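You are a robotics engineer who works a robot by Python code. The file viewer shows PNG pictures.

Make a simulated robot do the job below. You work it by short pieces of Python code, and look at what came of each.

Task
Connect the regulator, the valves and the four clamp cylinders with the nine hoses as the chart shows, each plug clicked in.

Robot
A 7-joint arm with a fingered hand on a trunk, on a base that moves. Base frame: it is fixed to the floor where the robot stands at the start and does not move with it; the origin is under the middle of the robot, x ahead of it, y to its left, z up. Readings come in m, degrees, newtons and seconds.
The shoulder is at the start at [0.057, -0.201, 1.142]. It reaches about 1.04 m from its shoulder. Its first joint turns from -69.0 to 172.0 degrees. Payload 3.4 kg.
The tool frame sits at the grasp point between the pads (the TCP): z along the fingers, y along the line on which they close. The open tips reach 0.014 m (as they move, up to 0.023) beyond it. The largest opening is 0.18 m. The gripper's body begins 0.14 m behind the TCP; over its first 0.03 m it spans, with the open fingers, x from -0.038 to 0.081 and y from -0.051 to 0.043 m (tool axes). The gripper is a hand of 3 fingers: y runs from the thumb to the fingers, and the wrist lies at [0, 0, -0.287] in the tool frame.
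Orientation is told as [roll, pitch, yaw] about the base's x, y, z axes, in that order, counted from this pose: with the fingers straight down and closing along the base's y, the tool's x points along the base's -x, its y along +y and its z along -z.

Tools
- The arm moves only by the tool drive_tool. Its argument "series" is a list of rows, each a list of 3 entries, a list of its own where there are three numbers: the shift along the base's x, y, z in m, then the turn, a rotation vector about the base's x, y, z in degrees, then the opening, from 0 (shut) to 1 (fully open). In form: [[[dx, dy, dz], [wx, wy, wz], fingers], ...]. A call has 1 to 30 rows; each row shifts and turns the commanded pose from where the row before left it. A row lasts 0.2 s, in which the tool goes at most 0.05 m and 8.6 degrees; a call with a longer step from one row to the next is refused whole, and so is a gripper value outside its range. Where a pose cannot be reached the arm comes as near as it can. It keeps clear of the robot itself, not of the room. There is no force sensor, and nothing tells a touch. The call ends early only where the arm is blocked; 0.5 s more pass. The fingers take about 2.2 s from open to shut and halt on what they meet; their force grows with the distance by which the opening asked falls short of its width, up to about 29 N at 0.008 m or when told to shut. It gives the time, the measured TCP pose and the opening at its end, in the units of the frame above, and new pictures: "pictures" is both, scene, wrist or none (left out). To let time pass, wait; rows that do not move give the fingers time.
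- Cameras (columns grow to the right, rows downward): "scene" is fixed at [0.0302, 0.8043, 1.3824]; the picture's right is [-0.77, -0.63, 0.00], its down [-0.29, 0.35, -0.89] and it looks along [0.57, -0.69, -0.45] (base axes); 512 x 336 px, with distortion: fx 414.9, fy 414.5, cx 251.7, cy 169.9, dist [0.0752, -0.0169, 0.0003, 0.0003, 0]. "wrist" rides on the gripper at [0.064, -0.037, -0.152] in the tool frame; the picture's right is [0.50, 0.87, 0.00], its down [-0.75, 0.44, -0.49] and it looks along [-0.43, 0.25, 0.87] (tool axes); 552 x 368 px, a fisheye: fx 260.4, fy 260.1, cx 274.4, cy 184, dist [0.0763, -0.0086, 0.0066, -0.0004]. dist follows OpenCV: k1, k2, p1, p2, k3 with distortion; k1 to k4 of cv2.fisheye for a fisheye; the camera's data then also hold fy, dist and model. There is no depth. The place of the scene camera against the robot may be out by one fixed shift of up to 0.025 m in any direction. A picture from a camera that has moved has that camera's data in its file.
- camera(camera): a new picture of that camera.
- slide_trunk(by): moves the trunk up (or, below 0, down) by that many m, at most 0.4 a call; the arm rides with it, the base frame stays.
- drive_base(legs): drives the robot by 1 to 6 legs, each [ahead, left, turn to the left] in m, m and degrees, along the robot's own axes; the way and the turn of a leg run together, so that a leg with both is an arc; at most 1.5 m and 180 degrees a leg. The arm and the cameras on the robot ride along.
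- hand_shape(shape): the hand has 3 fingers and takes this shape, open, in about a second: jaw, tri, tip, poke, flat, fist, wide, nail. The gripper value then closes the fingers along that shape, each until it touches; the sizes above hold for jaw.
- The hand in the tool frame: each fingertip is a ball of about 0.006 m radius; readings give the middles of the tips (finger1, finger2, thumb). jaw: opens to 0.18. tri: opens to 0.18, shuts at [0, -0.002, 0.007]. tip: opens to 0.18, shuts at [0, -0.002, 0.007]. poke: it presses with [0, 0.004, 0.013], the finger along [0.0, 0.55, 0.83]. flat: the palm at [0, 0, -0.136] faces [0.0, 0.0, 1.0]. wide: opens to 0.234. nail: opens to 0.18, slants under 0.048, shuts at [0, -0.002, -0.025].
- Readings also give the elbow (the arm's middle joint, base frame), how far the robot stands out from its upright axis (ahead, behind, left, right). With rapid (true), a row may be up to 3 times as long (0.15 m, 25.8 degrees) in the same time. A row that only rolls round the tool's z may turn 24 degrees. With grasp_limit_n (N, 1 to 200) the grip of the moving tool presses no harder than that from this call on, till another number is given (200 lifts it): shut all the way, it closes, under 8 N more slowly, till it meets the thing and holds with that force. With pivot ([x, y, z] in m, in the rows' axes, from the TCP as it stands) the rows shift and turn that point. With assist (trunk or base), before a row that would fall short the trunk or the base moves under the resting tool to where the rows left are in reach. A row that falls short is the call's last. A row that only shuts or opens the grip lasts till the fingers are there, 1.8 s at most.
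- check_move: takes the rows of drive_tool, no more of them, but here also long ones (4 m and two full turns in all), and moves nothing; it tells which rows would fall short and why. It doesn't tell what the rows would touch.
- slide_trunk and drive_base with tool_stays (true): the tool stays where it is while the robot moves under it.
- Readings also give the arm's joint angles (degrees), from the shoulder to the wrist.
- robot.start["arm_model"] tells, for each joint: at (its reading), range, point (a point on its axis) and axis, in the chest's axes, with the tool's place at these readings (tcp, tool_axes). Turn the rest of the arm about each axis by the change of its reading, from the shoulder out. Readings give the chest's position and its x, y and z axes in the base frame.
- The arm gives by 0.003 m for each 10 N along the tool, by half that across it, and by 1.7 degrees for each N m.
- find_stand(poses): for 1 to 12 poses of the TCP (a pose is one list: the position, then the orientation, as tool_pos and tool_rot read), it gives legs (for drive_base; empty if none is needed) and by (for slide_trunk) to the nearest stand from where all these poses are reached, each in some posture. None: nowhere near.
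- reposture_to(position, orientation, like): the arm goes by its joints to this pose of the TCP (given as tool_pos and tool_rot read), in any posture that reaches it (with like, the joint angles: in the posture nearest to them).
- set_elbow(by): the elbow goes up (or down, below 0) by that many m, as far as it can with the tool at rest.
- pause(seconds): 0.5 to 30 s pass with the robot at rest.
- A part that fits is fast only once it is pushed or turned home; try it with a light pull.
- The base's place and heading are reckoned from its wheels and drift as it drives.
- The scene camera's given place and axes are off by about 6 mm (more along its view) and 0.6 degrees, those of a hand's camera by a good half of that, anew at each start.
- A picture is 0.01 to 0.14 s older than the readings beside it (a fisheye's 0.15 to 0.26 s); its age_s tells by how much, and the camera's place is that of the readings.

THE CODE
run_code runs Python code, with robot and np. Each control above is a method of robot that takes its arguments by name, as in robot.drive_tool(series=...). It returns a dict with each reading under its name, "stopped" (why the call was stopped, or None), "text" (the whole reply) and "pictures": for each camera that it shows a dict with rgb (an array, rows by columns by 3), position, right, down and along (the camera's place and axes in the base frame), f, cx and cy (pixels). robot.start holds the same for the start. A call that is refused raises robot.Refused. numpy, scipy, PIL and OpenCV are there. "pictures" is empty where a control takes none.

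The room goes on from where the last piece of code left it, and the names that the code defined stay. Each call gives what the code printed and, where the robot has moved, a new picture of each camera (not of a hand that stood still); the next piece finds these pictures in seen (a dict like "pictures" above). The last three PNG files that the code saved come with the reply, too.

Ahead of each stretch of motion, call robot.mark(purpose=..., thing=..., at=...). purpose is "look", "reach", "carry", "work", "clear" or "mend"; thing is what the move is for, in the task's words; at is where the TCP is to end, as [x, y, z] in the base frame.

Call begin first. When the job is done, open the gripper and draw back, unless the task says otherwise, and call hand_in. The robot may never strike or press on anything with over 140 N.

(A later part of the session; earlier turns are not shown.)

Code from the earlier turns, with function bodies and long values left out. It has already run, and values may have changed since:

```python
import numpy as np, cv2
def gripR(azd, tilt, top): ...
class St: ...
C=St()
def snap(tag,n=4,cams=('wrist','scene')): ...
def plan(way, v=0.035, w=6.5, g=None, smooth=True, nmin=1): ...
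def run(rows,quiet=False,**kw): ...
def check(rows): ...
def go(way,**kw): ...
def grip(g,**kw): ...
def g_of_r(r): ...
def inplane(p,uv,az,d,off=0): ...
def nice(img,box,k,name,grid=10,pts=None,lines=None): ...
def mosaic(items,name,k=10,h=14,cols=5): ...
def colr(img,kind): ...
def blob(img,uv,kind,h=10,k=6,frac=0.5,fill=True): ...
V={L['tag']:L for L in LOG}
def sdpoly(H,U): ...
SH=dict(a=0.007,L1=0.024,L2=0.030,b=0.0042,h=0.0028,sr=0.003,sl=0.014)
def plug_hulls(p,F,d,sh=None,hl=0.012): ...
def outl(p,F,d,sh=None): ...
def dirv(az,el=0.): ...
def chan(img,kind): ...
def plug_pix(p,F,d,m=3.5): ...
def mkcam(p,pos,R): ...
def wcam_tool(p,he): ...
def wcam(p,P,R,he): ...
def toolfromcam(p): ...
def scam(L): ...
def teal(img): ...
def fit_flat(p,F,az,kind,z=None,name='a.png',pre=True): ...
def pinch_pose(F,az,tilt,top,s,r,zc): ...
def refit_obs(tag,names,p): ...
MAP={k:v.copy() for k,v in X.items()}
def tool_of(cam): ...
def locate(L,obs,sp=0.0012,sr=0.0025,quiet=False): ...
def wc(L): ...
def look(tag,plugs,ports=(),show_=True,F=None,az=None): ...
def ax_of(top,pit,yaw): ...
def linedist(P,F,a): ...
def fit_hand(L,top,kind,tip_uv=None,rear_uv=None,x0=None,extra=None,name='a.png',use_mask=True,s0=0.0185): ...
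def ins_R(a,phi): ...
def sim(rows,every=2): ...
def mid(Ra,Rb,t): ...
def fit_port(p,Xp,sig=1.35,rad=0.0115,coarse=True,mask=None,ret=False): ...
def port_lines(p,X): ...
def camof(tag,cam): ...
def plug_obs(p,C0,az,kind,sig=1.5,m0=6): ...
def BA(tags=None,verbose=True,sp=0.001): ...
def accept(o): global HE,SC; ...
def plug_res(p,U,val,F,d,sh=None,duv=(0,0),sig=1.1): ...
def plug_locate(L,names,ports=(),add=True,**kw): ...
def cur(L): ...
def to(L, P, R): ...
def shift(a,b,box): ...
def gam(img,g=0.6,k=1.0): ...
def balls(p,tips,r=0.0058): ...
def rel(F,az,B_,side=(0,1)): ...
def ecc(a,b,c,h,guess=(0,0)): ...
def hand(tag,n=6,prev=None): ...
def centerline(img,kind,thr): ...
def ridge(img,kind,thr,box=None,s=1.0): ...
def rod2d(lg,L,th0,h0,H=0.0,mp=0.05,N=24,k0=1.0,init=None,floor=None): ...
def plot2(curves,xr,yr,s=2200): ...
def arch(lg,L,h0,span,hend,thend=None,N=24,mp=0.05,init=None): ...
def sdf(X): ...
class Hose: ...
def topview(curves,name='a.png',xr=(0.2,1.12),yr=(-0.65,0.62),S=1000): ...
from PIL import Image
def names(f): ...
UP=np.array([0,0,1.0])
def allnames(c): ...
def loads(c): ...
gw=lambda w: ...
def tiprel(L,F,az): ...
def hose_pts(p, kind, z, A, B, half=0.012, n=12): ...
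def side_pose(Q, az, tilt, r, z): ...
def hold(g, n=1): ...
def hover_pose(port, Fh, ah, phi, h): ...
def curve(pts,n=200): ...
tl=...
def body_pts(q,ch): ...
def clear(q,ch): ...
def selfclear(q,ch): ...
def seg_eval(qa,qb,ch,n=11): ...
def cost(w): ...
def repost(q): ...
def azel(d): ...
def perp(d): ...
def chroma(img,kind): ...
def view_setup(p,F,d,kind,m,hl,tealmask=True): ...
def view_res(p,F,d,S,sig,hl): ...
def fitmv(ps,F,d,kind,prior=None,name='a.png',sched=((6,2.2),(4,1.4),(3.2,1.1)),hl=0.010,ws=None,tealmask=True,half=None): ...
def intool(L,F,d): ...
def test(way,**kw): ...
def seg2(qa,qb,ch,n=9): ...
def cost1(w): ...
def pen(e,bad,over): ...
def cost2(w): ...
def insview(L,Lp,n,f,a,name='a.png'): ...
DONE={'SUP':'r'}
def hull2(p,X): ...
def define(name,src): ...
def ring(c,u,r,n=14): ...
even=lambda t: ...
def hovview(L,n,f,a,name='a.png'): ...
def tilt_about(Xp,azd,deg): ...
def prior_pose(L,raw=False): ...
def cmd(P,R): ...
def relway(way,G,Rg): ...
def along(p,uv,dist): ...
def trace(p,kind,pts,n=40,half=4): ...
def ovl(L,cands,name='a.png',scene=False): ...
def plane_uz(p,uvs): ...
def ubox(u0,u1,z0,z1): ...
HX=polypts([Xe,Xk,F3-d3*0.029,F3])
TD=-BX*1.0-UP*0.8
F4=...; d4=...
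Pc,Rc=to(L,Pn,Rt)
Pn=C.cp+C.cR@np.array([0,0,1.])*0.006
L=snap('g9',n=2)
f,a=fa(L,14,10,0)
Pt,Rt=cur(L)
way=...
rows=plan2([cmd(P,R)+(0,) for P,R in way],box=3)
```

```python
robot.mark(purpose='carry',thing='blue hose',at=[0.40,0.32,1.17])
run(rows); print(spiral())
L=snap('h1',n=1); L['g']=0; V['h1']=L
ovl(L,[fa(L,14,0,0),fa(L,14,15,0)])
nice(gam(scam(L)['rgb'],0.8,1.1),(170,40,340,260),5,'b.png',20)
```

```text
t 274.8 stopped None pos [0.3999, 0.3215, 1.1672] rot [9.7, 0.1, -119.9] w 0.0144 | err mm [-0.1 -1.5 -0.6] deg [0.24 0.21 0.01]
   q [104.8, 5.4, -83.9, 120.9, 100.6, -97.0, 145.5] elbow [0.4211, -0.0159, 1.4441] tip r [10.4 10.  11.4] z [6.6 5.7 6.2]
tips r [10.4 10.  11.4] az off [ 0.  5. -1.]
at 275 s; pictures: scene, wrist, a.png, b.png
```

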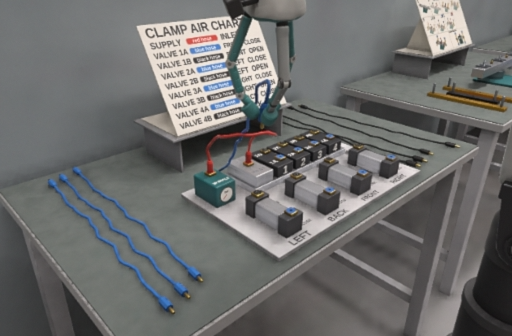

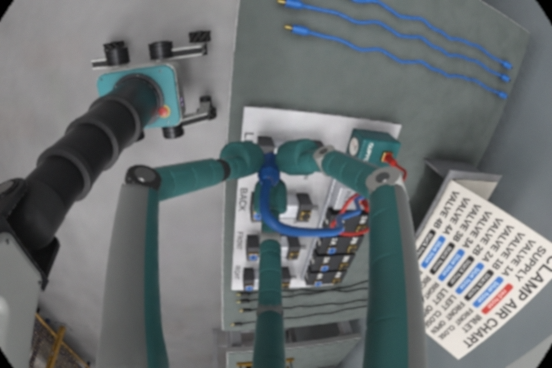

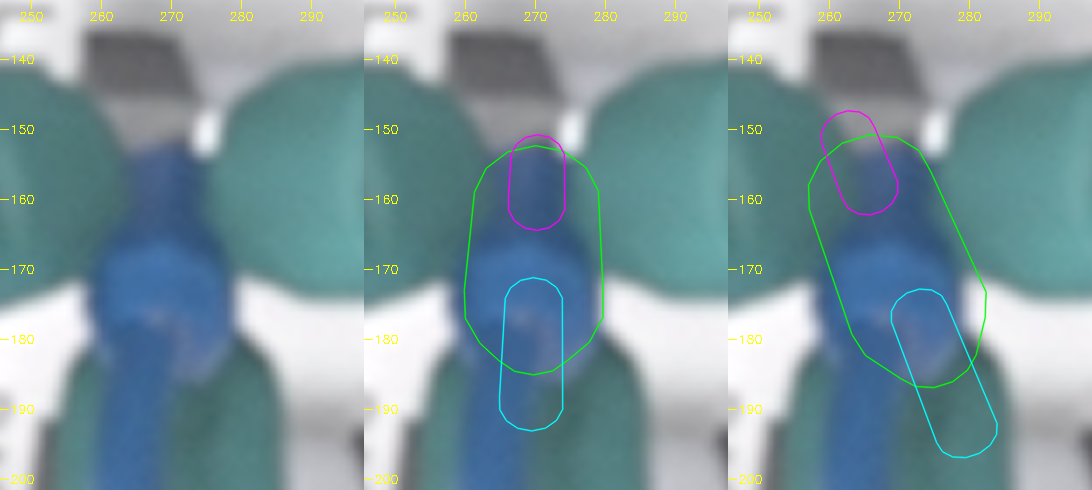

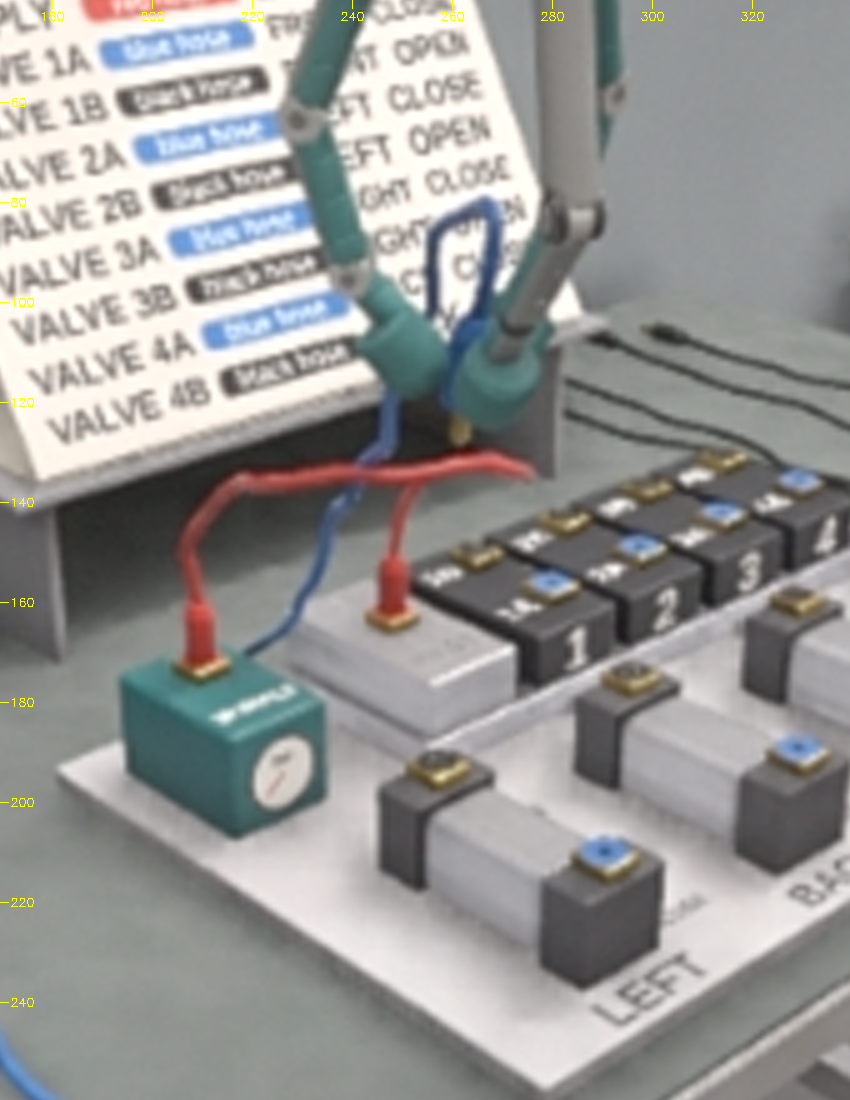

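```python
f,a=fa(L,14,2,0)
for zt,ln in ((1.46,18),(1.44,18),(1.42,18),(1.40,15)):
    way=[(np.array([0.47,0.25,1.32]),tl(insR(a,155),20,8)),(np.array([0.53,0.17,zt]),tl(insR(a,168),20,ln)),(np.array([0.46,0.27,zt]),tl(insR(a,205),30,ln))]
    rows=plan2([cmd(P,R)+(0,) for P,R in way],box=5,v=0.033); k,t=ok(rows); print(zt,len(rows),k,t[:150])
    if k: break
if k:
    run(rows); print(spiral())
```

```text
1.46 21 True every row is in reach
fingertips at the last pose, as now bent (base frame): [[0.462, 0.274, 1.452], [0.47, 0.258, 1.452], [0.452, 0.26, 1.447]]
t 279.8 stopped None pos [0.4593, 0.2636, 1.4573] rot [19.9, 2.0, -64.7] w 0.0151 | err mm [-0.8  0.5 -0.5] deg [ 0.4   0.23 -0.03]
   q [127.0, 20.6, -69.2, 106.0, 115.7, -99.9, 69.7] elbow [0.3386, -0.1147, 1.5759] tip r [10.2  9.8 13.2] z [6.  5.9 6.2]
tips r [10.2  9.8 13.2] az off [-10.   3.  -1.]
at 280 s; pictures: scene, wrist
```

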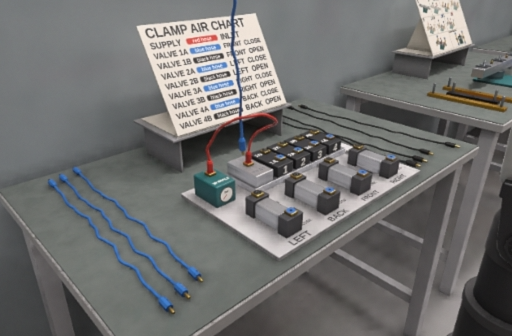

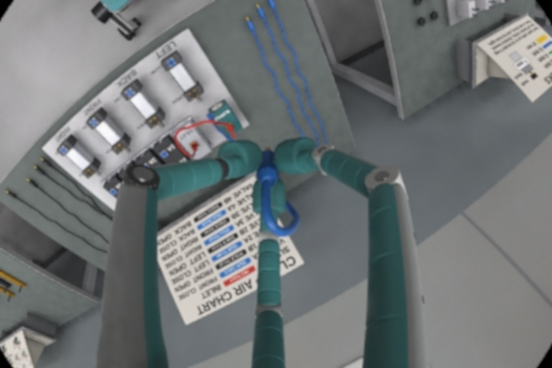

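```python
f,a=fa(L,14,3,0)
way=[(np.array([0.39,0.33,1.40]),tl(insR(a,265),20,12)),(np.array([0.35,0.30,1.26]),tl(insR(a,318),0,10)),(np.array([0.40,0.12,1.16]),tl(insR(a,352),0,6)),(np.array([0.45,-0.01,1.08]),insR(a,360)),(np.array([0.56,-0.015,1.0]),insR(a,360)),hov('1A',f,a,360)]
rows=plan2([cmd(P,R)+(0,) for P,R in way],box=4,v=0.045,w=8.4); k,t=ok(rows); print(len(rows),k,t[:200])
if k:
    robot.mark(purpose='carry',thing='blue hose',at=cmd(*way[-1])[0].round(3).tolist())
    run(rows); print(spiral())
    L=snap('h2',n=2); L['g']=0; V['h2']=L; aloc(L)
    f1,a1=inhand2(L,'b',f,a,name='b.png'); hovview(L,'1A',f1,a1)
```

```text
30 True every row is in reach
fingertips at the last pose, as now bent (base frame): [[0.593, -0.017, 0.964], [0.593, 0.001, 0.964], [0.61, -0.008, 0.963]]
t 288.3 stopped None pos [0.5947, -0.0078, 0.9696] rot [2.9, 0.3, 89.9] w 0.0151 | err mm [-3.3 -0.1 -2. ] deg [-0.3  -0.1  -0.19]
   q [75.9, 44.0, -83.4, 103.2, 81.3, -90.8, -121.2] elbow [0.3366, -0.2539, 1.2728] tip r [ 8.8  9.8 12.7] z [5.3 5.9 6.5]
tips r [ 8.8  9.8 12.7] az off [-14.   3.   1.]
located [ 0.5971 -0.0018  0.9708] vs prior [ 0.9 -0.8 -1. ] {'LC': 0.5, 'LO': 1.1, 'BO': 0.8, 'FC': 0.2, 'FO': 0.4, 'RC': 0.5, 'RO': 0.8, '1B': 1.3, '2A': 0.5, '2B': 1.6}
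F [ 0.6002 -0.0102  0.9517] az,el [-76.  -56.4] sd [0.2 0.2 0.5] [2.1 1.1] rad/off [0.17 0.   0.   0.   0.69 1.17] cost 110
tips s [12.3 21.4 13.1] dist [ 8.7  8.7 11.1] f [ 8.4 -4.1 18.9] pitch 12.1 yaw 32.3
at 288 s; pictures: scene, wrist, b.png, a.png
```

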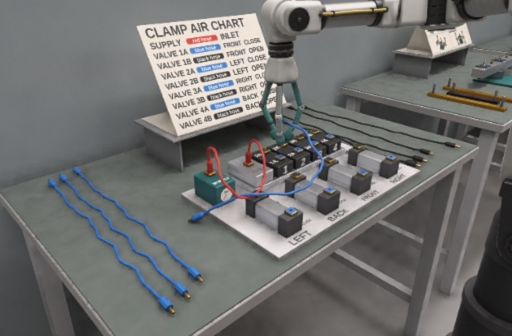

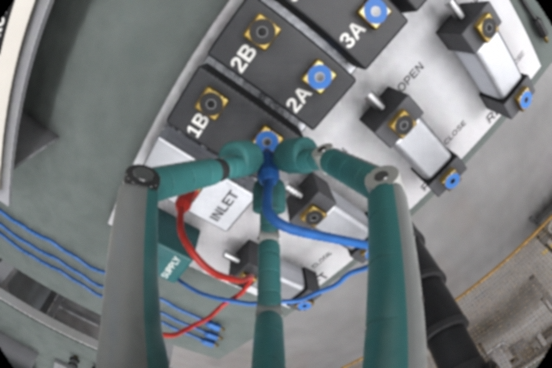

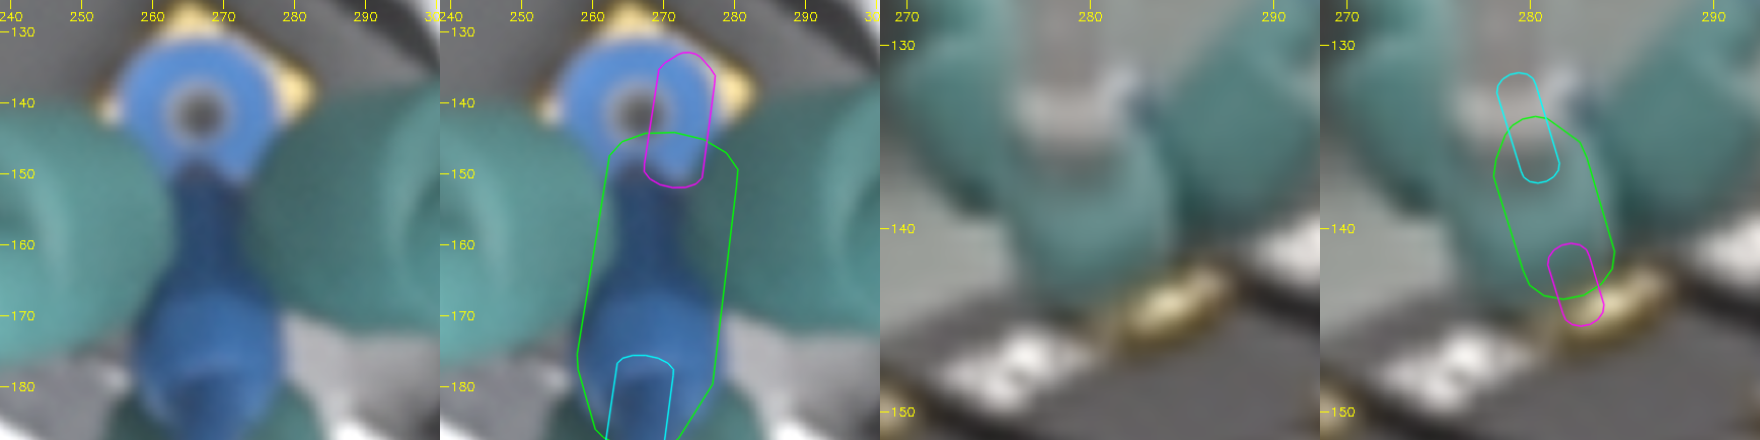

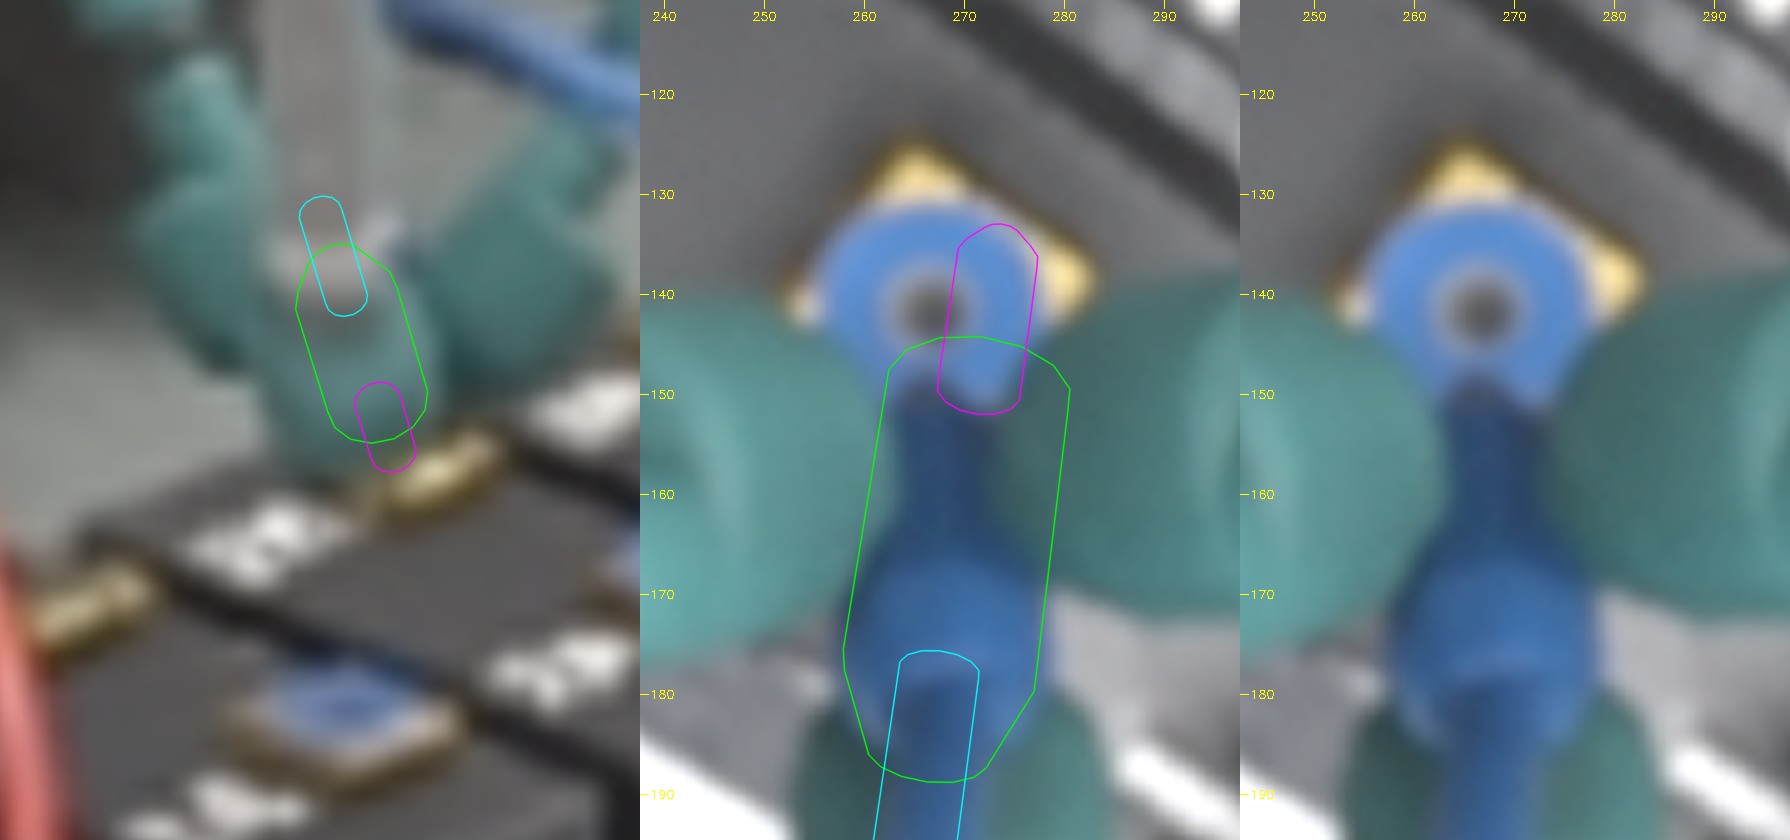

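```python
define('fa2','''
def circ(T):
    A=2*(T[1:,:2]-T[0,:2]); return np.linalg.solve(A,(T[1:,:2]**2).sum(1)-(T[0,:2]**2).sum())
def fa2(L,s,pit,yaw,off=(0,0)):
    a=ax_of('th',pit,yaw); T=L['tips']; u,v=perp(a); Q=np.c_[T@u,T@v,T@a]; c=circ(Q); X=u*c[0]+v*c[1]+a*Q[:,2].mean()
    return X+a*s*1e-3+np.array([off[0],off[1],0])*1e-3,a
def ovl2(L,cands,name='a.png',box=(250,134,288,196),k=11,g=0.6,gain=1.25):
    p=wc(L); Pt,Rt=cur(L); im=gam(p['rgb'],g,gain); ims=[nice(im,box,k,None,10)]
    for f,a in cands:
        F,d=Pt+Rt@f,Rt@a; ex=[(lambda U:(np.vstack([U,U[:1]]),(255,255,0)))(proj(p,ring(F-d*l,d,r,24))) for l,r in ((SH['L1'],SH['a']),(SH['L2'],SH['b']))]
        ims.append(nice(im,box,k,None,10,lines=outl(p,F,d)+ex))
    Image.fromarray(np.hstack(ims)).save(name)
''')
cands=[fa2(L,13,0,5),fa2(L,13,2,10),fa2(L,15,2,7)]
print([(f*1e3).round(1) for f,a in cands])
ovl2(L,cands)
```

```text
[array([ 0.4, -2.3, 18.9]), array([ 1.5, -2.8, 18.8]), array([ 1.1, -2.8, 20.9])]
at 288 s; pictures: a.png
```

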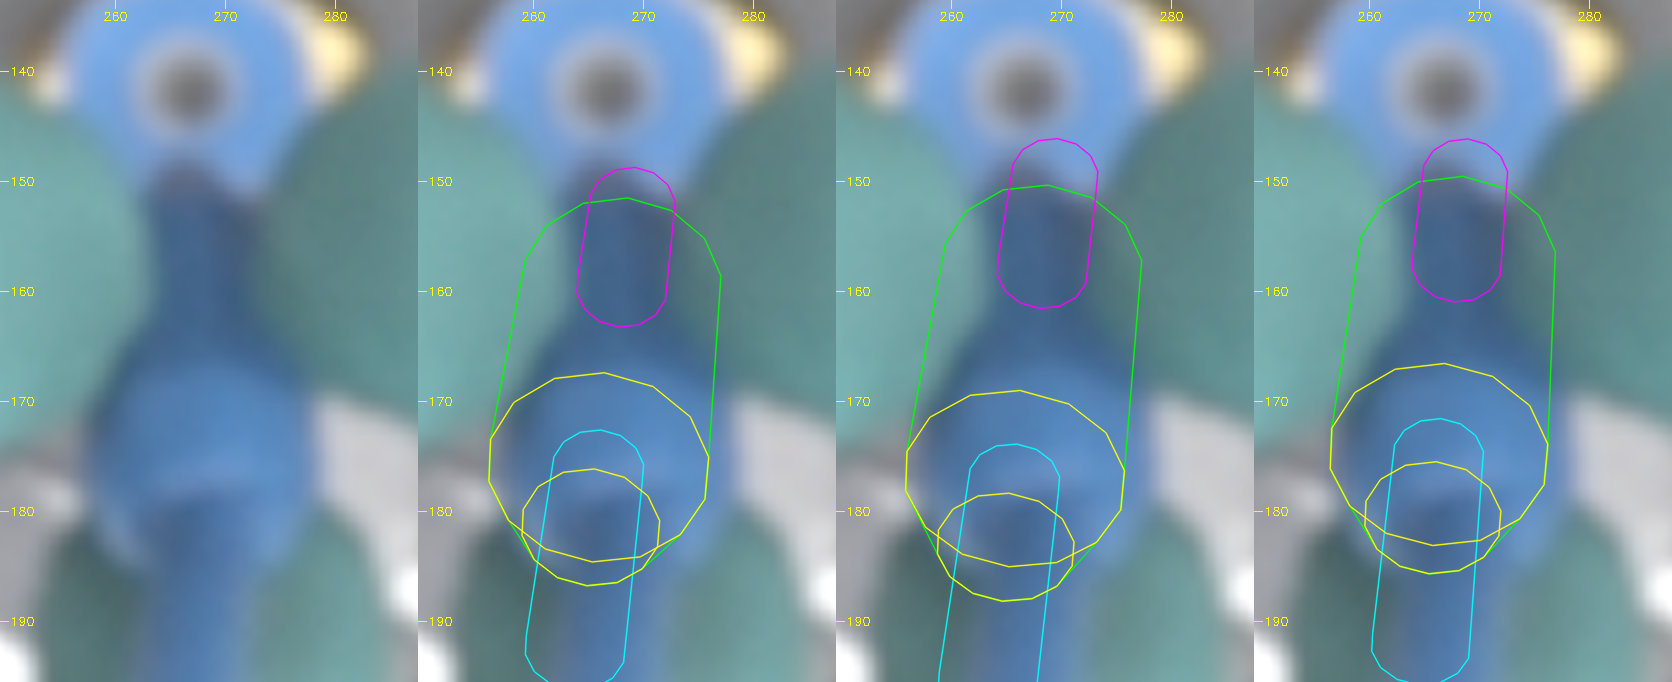

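```python
define('lmfit','''
def lmfit(L,tip=None,rear=None,front=None,x0=(13,4,2),so=0.5,sy=8.):
    # tip: far end of the stem outline (u,v); rear: centre of the ring where the taper begins; front: far end of the body outline
    p=wc(L); Pt,Rt=cur(L)
    def marks(x):
        f,a=fa2(L,x[0],x[1],x[2],x[3:5]); F,d=Pt+Rt@f,Rt@a; r_=proj(p,F-d*SH['L1'])[0]; t_=proj(p,F+d*SH['sl'])[0]; e=(t_-r_)/np.linalg.norm(t_-r_)
        U=proj(p,np.vstack([ring(F+d*(SH['sl']-0.002),d,SH['sr'],24),ring(F+d*SH['sl'],d,SH['sr']*0.5,24)])); T=t_+e*((U-t_)@e).max()
        f_=proj(p,F)[0]; U=proj(p,ring(F,d,SH['a'],24)); return T,r_,f_+e*((U-f_)@e).max()
    def fun(x):
        T,r_,f_=marks(x); out=[x[3:5]/so,[(x[2]-x0[2])/sy,(x[1]-x0[1])/15,(x[0]-x0[0])/6]]
        if tip is not None: out.append((T-tip)/0.4)
        if rear is not None: out.append((r_-rear)/0.4)
        if front is not None: out.append((f_-front)/[1.0,0.4])
        return np.concatenate(out)
    r=least_squares(fun,np.r_[x0,0,0],diff_step=None,x_scale=1,jac=lambda x:np.array([(fun(x+e)-fun(x-e))/0.1 for e in np.eye(5)*0.05]).T); x=r.x
    f,a=fa2(L,x[0],x[1],x[2],x[3:5]); print('s %.1f pitch %.1f yaw %.1f off'%tuple(x[:3]),x[3:].round(1),'f',(f*1e3).round(1),'res',r.fun.round(1)); return f,a
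''')
f1,a1=lmfit(L,tip=(266.2,148.3),rear=(267.5,175.6),front=(266.8,151.2))
ovl2(L,[(f1,a1)])
X=port_seen(L,'1A'); print((X-MAP['1A'])*1e3)
Pt,Rt=cur(L); print('tip rel port',(Pt+Rt@(f1+a1*SH['sl'])-X)*1e3,azel(Rt@a1))
```

```text
s 13.7 pitch 4.3 yaw 2.5 off [0.1 0.1] f [-0.1 -3.2 19.6] res [ 0.2  0.3  0.1  0.   0.1  0.1  0.1 -0.1  0.1 -0.4 -0.2]
[0.28998074 0.51009302 0.        ]
tip rel port [ 1.95617832 -1.91351823 25.3039572 ] (np.float64(-61.2637350246469), np.float64(-86.95120331114386))
at 288 s; pictures: a.png
```

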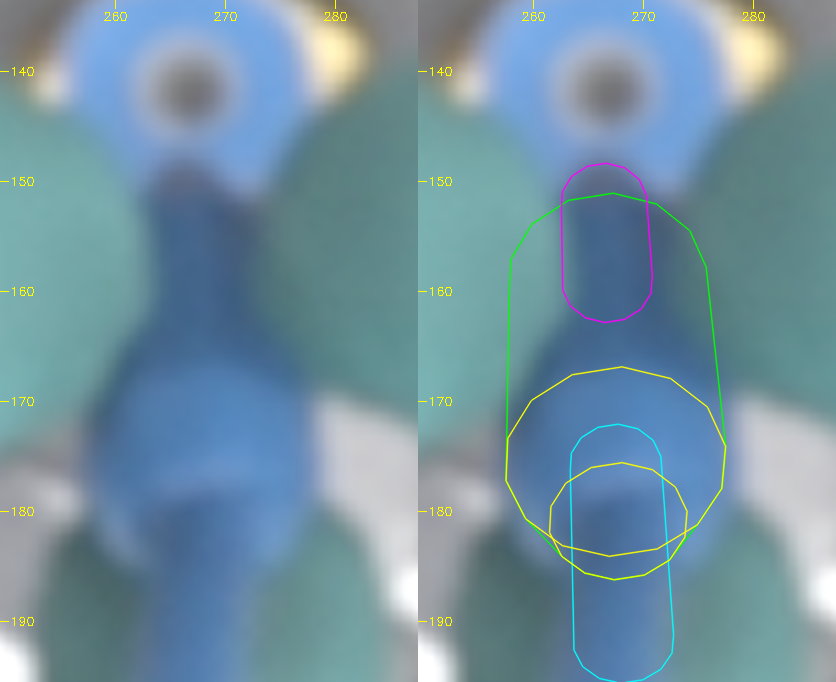

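```python
robot.mark(purpose='work',thing='blue hose plug into valve 1A',at=ins_cmd(L,f1,a1,X,-0.014)[0].round(3).tolist())
P3,R3=ins_cmd(L,f1,a1,X,0.003); P8,R8=ins_cmd(L,f1,a1,X,-0.008)
rows=plan([(P3+UP*0.008,R3,0),(P3,R3,0)],v=0.008,w=3)+hold(0,1); run(rows)
run(plan([(P8,R8,0)],v=0.004)+hold(0,1)); print(spiral())
L2=snap('h3',n=2); L2['g']=0; V['h3']=L2; aloc(L2,skip=('1A',))
Pt,Rt=cur(L2); print('tip rel port',((Pt+Rt@(f1+a1*SH['sl'])-X)*1e3).round(1))
insview(L2,L,'1A',f1,a1); ovl2(L2,[(f1,a1)],name='b.png')
```

```text
t 289.6 stopped None pos [0.5949, -0.008, 0.9475] rot [4.4, -2.3, 89.8] w 0.0152 | err mm [-2.  -0.6 -1.8] deg [-0.38 -0.06 -0.25]
   q [73.7, 44.1, -83.0, 100.9, 82.2, -88.4, -123.9] elbow [0.3338, -0.255, 1.2638] tip r [ 9.6  9.8 12.7] z [5.4 5.9 6.5]
t 290.6 stopped None pos [0.5958, -0.0069, 0.9382] rot [4.4, -2.3, 89.9] w 0.0155 | err mm [-1.1  0.5 -0.1] deg [-0.38 -0.06 -0.15]
   q [72.9, 43.6, -83.2, 99.9, 81.6, -87.5, -124.4] elbow [0.3361, -0.2517, 1.2577] tip r [ 9.6  9.8 12.7] z [5.4 5.9 6.5]
tips r [ 9.6  9.8 12.7] az off [-3.  3.  1.]
located [ 0.5981 -0.0013  0.9404] vs prior [ 0.7 -1.6  0.8] {'FC': 0.4, 'FO': 0.6, 'RO': 0.9, '1B': 0.6, '2A': 1.2, '2B': 1.1}
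tip rel port [ 2.   0.1 -5.2]
at 291 s; pictures: scene, wrist, a.png, b.png
```

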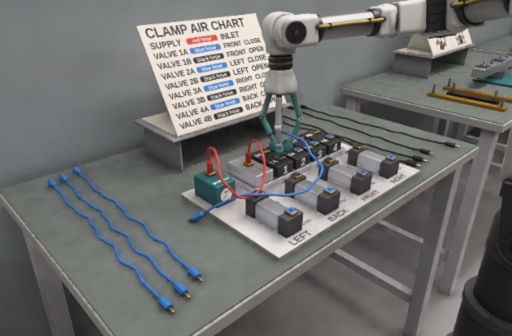

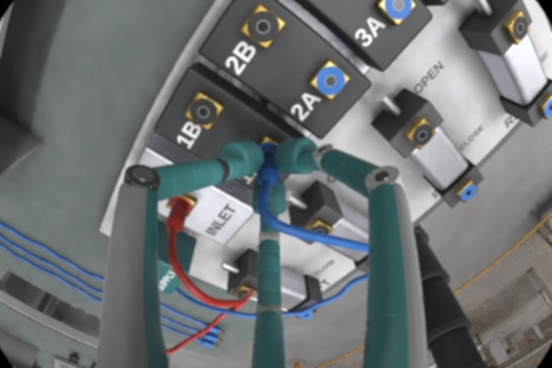

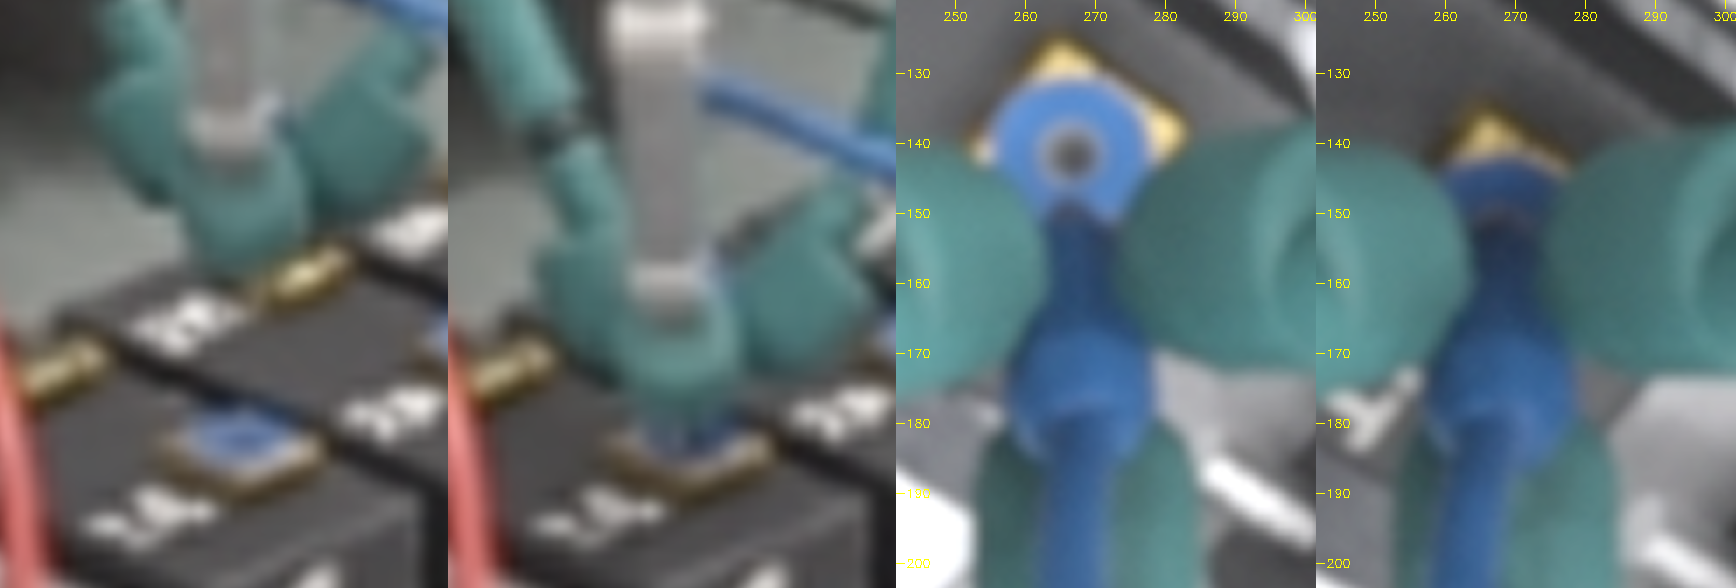

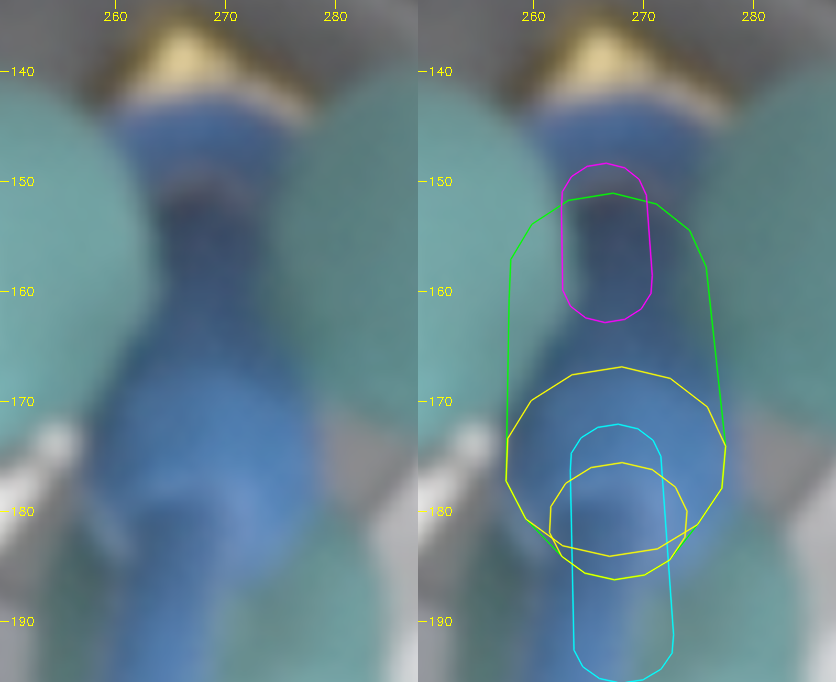

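```python
P19,R19=ins_cmd(L,f1,a1,X,-0.0195)
run(plan([(P19,R19,0)],v=0.004)+hold(0,1),grasp_limit_n=17); print(spiral())
L3=snap('h4',n=2); L3['g']=0; V['h4']=L3; aloc(L3,skip=('1A',))
Pt,Rt=cur(L3); print('tip rel port',((Pt+Rt@(f1+a1*SH['sl'])-X)*1e3).round(1))
insview(L3,L2,'1A',f1,a1); ovl2(L3,[(f1,a1)],name='b.png')
```

```text
t 293.7 stopped None pos [0.5997, -0.008, 0.9212] rot [4.6, -5.3, 89.9] w 0.0219 | err mm [ 3.9 -1.  27.6] deg [-0.05 -1.33 -0.17]
   q [70.6, 43.2, -82.2, 96.0, 82.2, -84.7, -128.4] elbow [0.335, -0.2492, 1.2474] tip r [11.2 11.5  7.8] z [3.8 4.4 3.1]
tips r [11.2 11.5  7.8] az off [ 23. -16.  -2.]
located [ 0.6014 -0.0019  0.923 ] vs prior [ 1.7 -0.6  0.3] {'FC': 0.5, 'FO': 0.4, '1B': 0.6, '2A': 1.2, '2B': 0.9}
tip rel port [  5.1   1.1 -22.4]
at 294 s; pictures: scene, wrist, a.png, b.png
```

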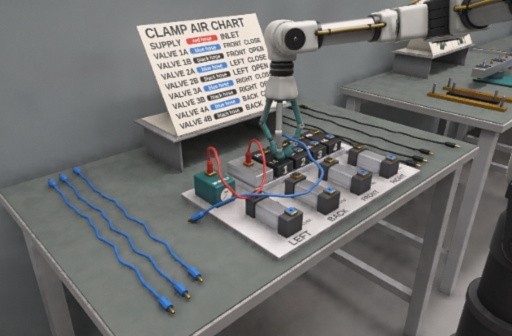

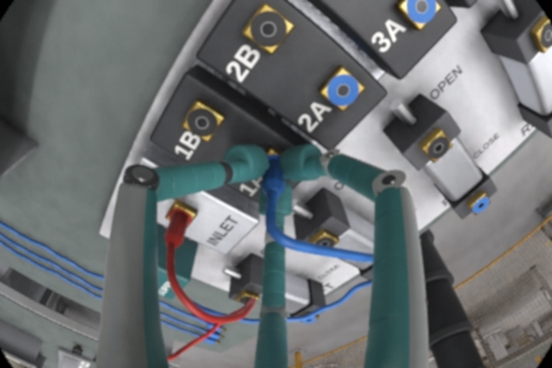

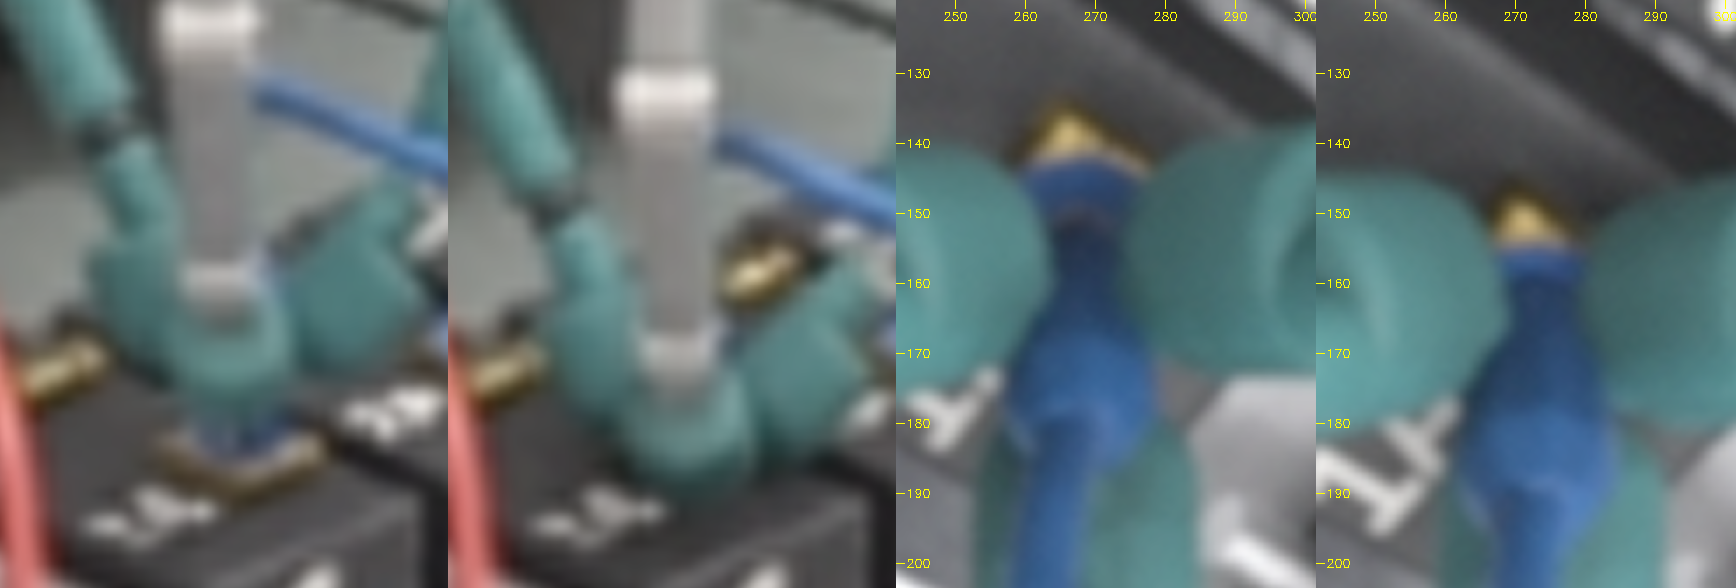

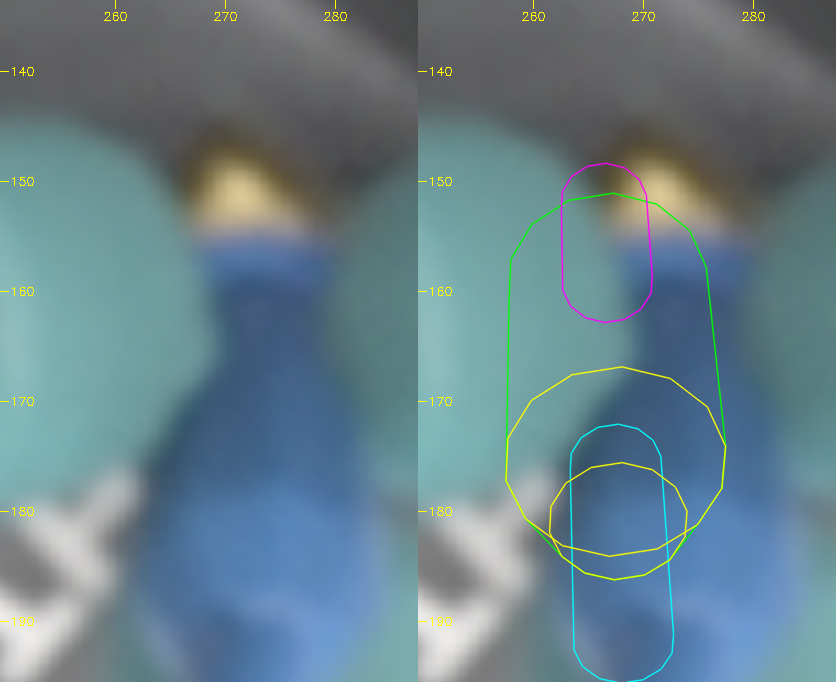

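```python
robot.mark(purpose='mend',thing='blue hose plug in valve 1A',at=[0.597,-0.007,0.926])
Pn=np.array([P8[0]+0.0005,P8[1],0.9265])
run(plan([(Pn,R8,0)],v=0.012)+hold(0,1),grasp_limit_n=14); print(spiral())
_snap0=snap
def snap(tag,n=4,cams=('wrist','scene')):
    L=_snap0(tag,n=n,cams=cams); L['g']=C.g; L['cp']=C.cp.copy(); L['cR']=C.cR.copy(); V[tag]=L; return L
def to(L,P,R):
    # command that brings the tool to the map pose (P,R), reckoned from the command that stood when L was taken
    Pt,Rt=cur(L); return L['cp']+(np.array(P)-Pt),R@Rt.T@L['cR']
L4=snap('h5',n=2); aloc(L4,skip=('1A',))
insview(L4,L3,'1A',f1,a1)
```

```text
t 294.9 stopped None pos [0.5982, -0.0074, 0.9249] rot [4.5, -2.7, 89.9] w 0.0159 | err mm [ 0.8 -0.  -1.6] deg [ 0.03  0.04 -0.15]
   q [71.4, 43.3, -82.9, 98.8, 80.6, -86.7, -125.2] elbow [0.3348, -0.252, 1.2506] tip r [ 9.9 10.7 10. ] z [6.  5.6 4.8]
tips r [ 9.9 10.7 10. ] az off [ 13. -16.   3.]
located [ 0.5993 -0.0015  0.9251] vs prior [ 1.3 -1.4 -0.7] {'BO': 1.4, 'FC': 0.5, 'FO': 0.7, 'RO': 0.7, '1B': 1.0, '2A': 1.0}
at 295 s; pictures: scene, wrist, a.png
```

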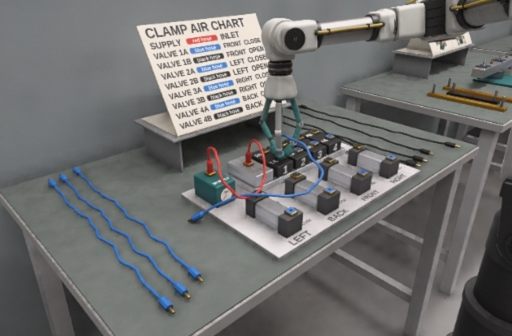

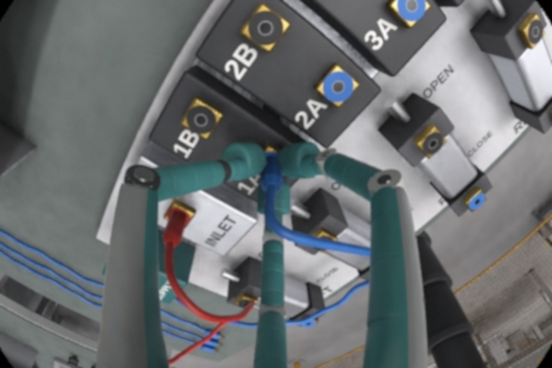

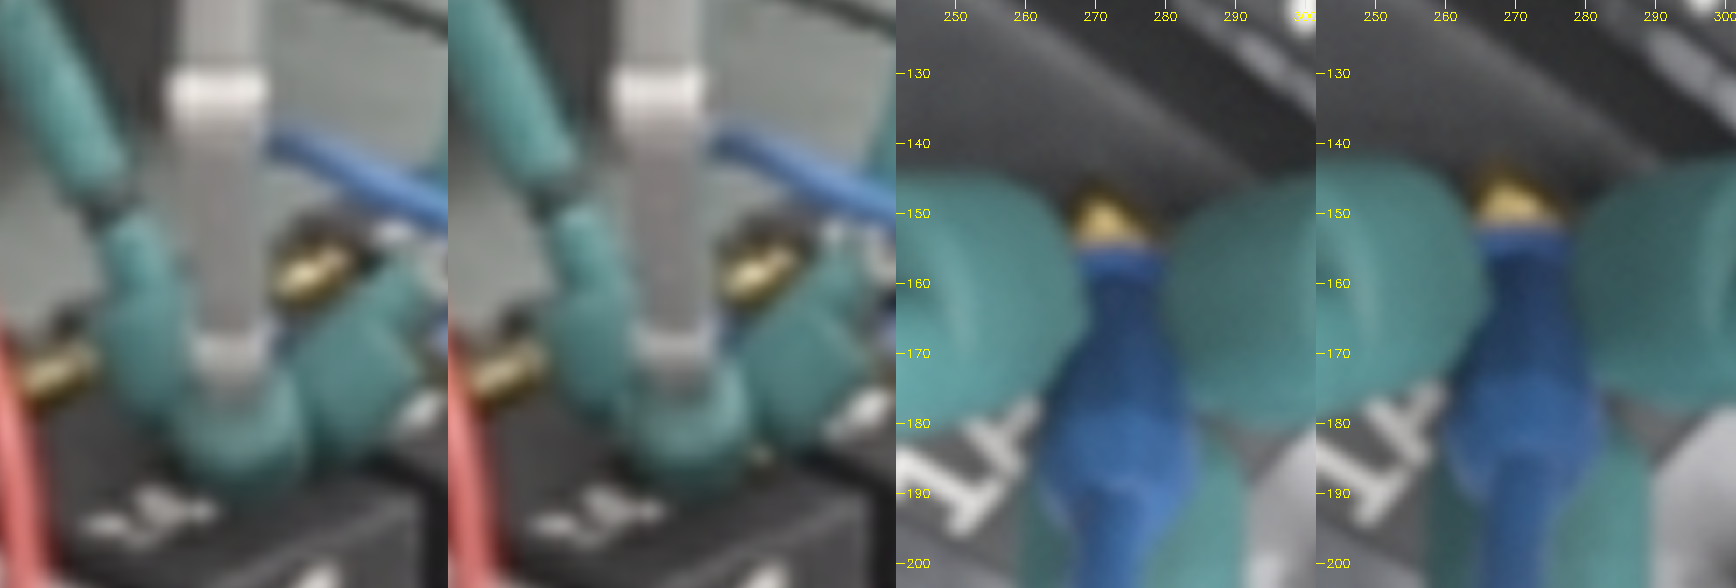

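```python
robot.mark(purpose='work',thing='blue hose plug in valve 1A',at=(C.cp+UP*0.004).round(3).tolist())
run(plan([(C.cp+UP*0.004,C.cR,0)],v=0.004)+hold(0,1)); print(spiral())
L5=snap('h6',n=2); aloc(L5,skip=('1A',))
insview(L5,L4,'1A',f1,a1)
```

```text
t 295.5 stopped None pos [0.5976, -0.0078, 0.9258] rot [4.6, -2.8, 89.8] w 0.015 | err mm [ 0.2 -0.4 -4.7] deg [ 0.13  0.14 -0.25]
   q [71.5, 43.4, -82.8, 99.2, 80.7, -86.9, -124.9] elbow [0.3368, -0.2506, 1.2503] tip r [ 9.9 11.3 11.2] z [6.  6.7 4.9]
tips r [ 9.9 11.3 11.2] az off [13. -8.  2.]
located [ 0.5986 -0.0016  0.9273] vs prior [ 0.6 -2.2 -0.8] {'FC': 0.5, 'FO': 0.2, 'RO': 0.5, '1B': 1.0, '2A': 0.7}
at 296 s; pictures: scene, wrist, a.png
```

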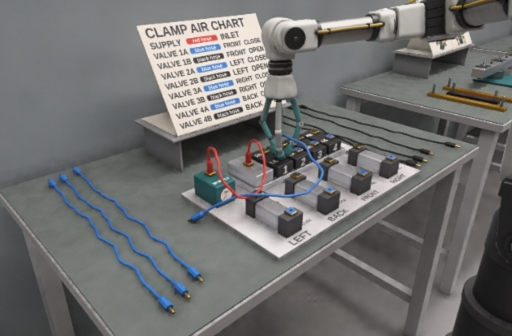

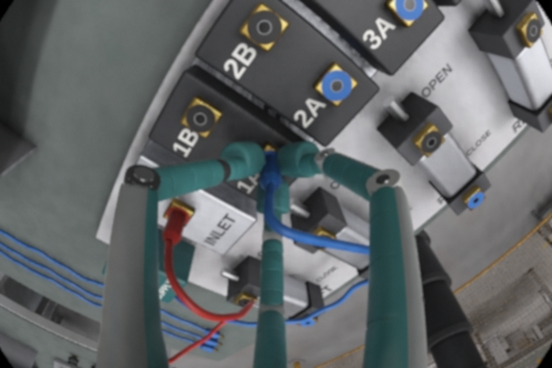

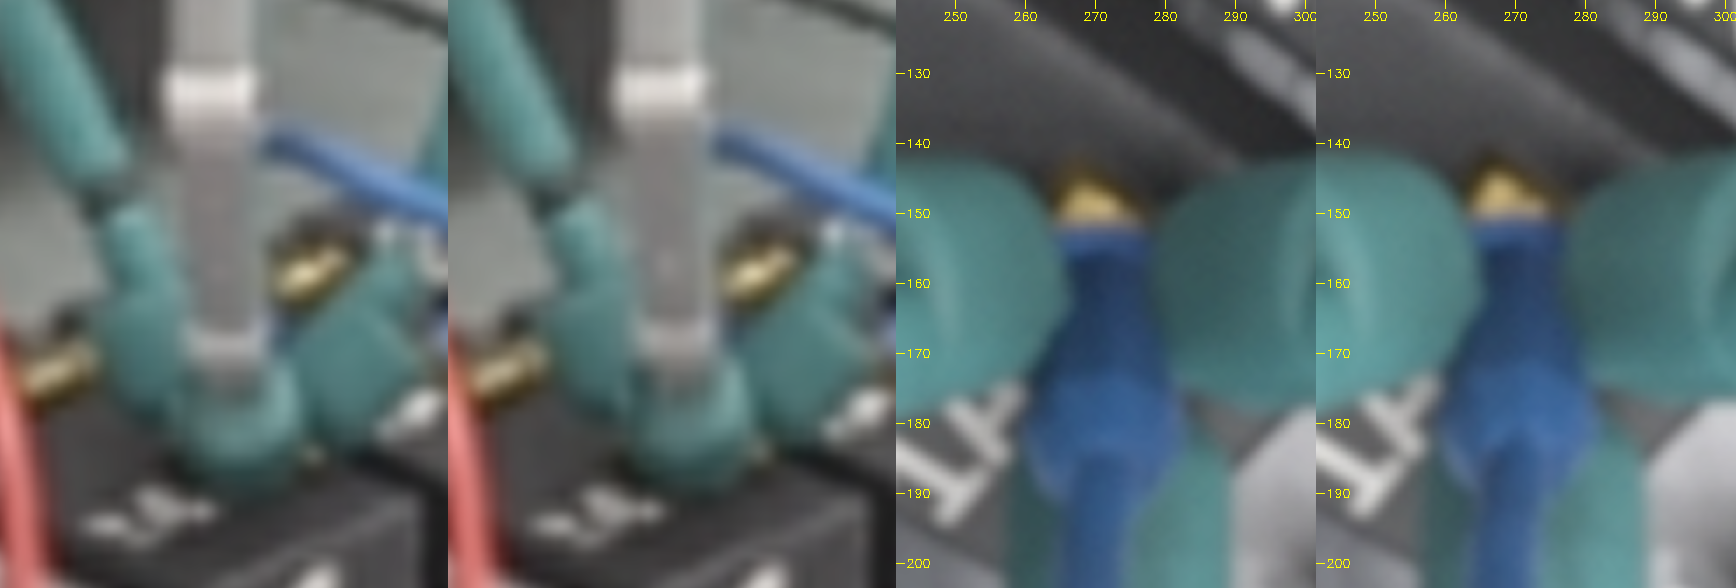

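```python
DONE['1A']='b'
robot.mark(purpose='clear',thing='blue hose plug in valve 1A',at=[0.60,-0.007,1.03])
P0=C.cp.copy(); R0_=C.cR.copy()
rows=[[[0,0,-0.004],[0,0,0],0]]+hold(g_of_r(0.022),2); run(rows,grasp_limit_n=6)
way=[(P0+[0.004,0,0.03],R0_,g_of_r(0.024)),(P0+[0.006,0.005,0.11],R0_,g_of_r(0.024)),cmd(np.array([0.56,0.14,1.10]),gripR(320,0,'th'))+(g_of_r(0.024),),cmd(np.array([0.55,0.23,1.03]),gripR(285,0,'th'))+(g_of_r(0.022),)]
rows=plan2(way,box=2,v=0.035,w=8); print(len(rows)); testrows(rows)
k,t=ok(rows); print(k,t[:100])
if k:
    robot.mark(purpose='reach',thing='free end of the blue hose',at=[0.57,0.25,0.88])
    run(rows); L=still('i1'); aloc(L)
    pw=wc(L); Image.fromarray(gam(pw['rgb'],0.8,1.1)).resize((1104,736),Image.LANCZOS).save('a.png')
    nice(gam(scam(L)['rgb'],0.8,1.1),(170,100,350,260),6,'b.png',20)
```

```text
t 297.1 stopped None pos [0.5969, -0.0071, 0.9253] rot [4.5, -2.9, 89.9] w 0.0313 | err mm [-0.5  0.3 -1.2] deg [ 0.23  0.04 -0.15]
   q [71.3, 43.3, -82.8, 99.2, 80.5, -86.8, -125.0] elbow [0.3341, -0.2527, 1.2514] tip r [22.7 21.5 22.7] z [8.1 6.3 7.7]
15
4 [ 0.6  -0.    1.03] [  79.   43.  -79.  101.   88.  -95. -123.] e 0.0 0.0 dq 3 clear 0.090
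8 [0.57 0.09 1.08] [ 83.  36. -78. 109.  89. -99. -79.] e 0.1 0.0 dq 12 clear 0.144
12 [0.55 0.18 1.06] [ 82.  25. -80. 108.  85. -98. -39.] e 0.0 0.0 dq 9 clear 0.120
15 [0.55 0.22 1.03] [ 80.  20. -82. 106.  81. -97. -21.] e 0.0 0.0 dq 2 clear 0.094
True every row is in reach
fingertips at the last pose, as now bent (base frame): [[0.528, 0.229, 1.019],
t 300.5 stopped None pos [0.5502, 0.2236, 1.0255] rot [0.3, 0.2, 15.0] w 0.0312 | err mm [ 0.   0.3 -2.3] deg [ 0.24  0.27 -0.09]
   q [80.7, 20.7, -83.3, 106.1, 82.4, -95.6, -20.6] elbow [0.4157, -0.1188, 1.2862] tip r [22.  21.5 22.7] z [8.1 6.3 7.7]
located [0.5526 0.2302 1.0289] vs prior [ 2.2 -0.6  1.3] {'1B': 0.2, '2B': 0.3}
at 300 s; pictures: scene, wrist, a.png, b.png
```

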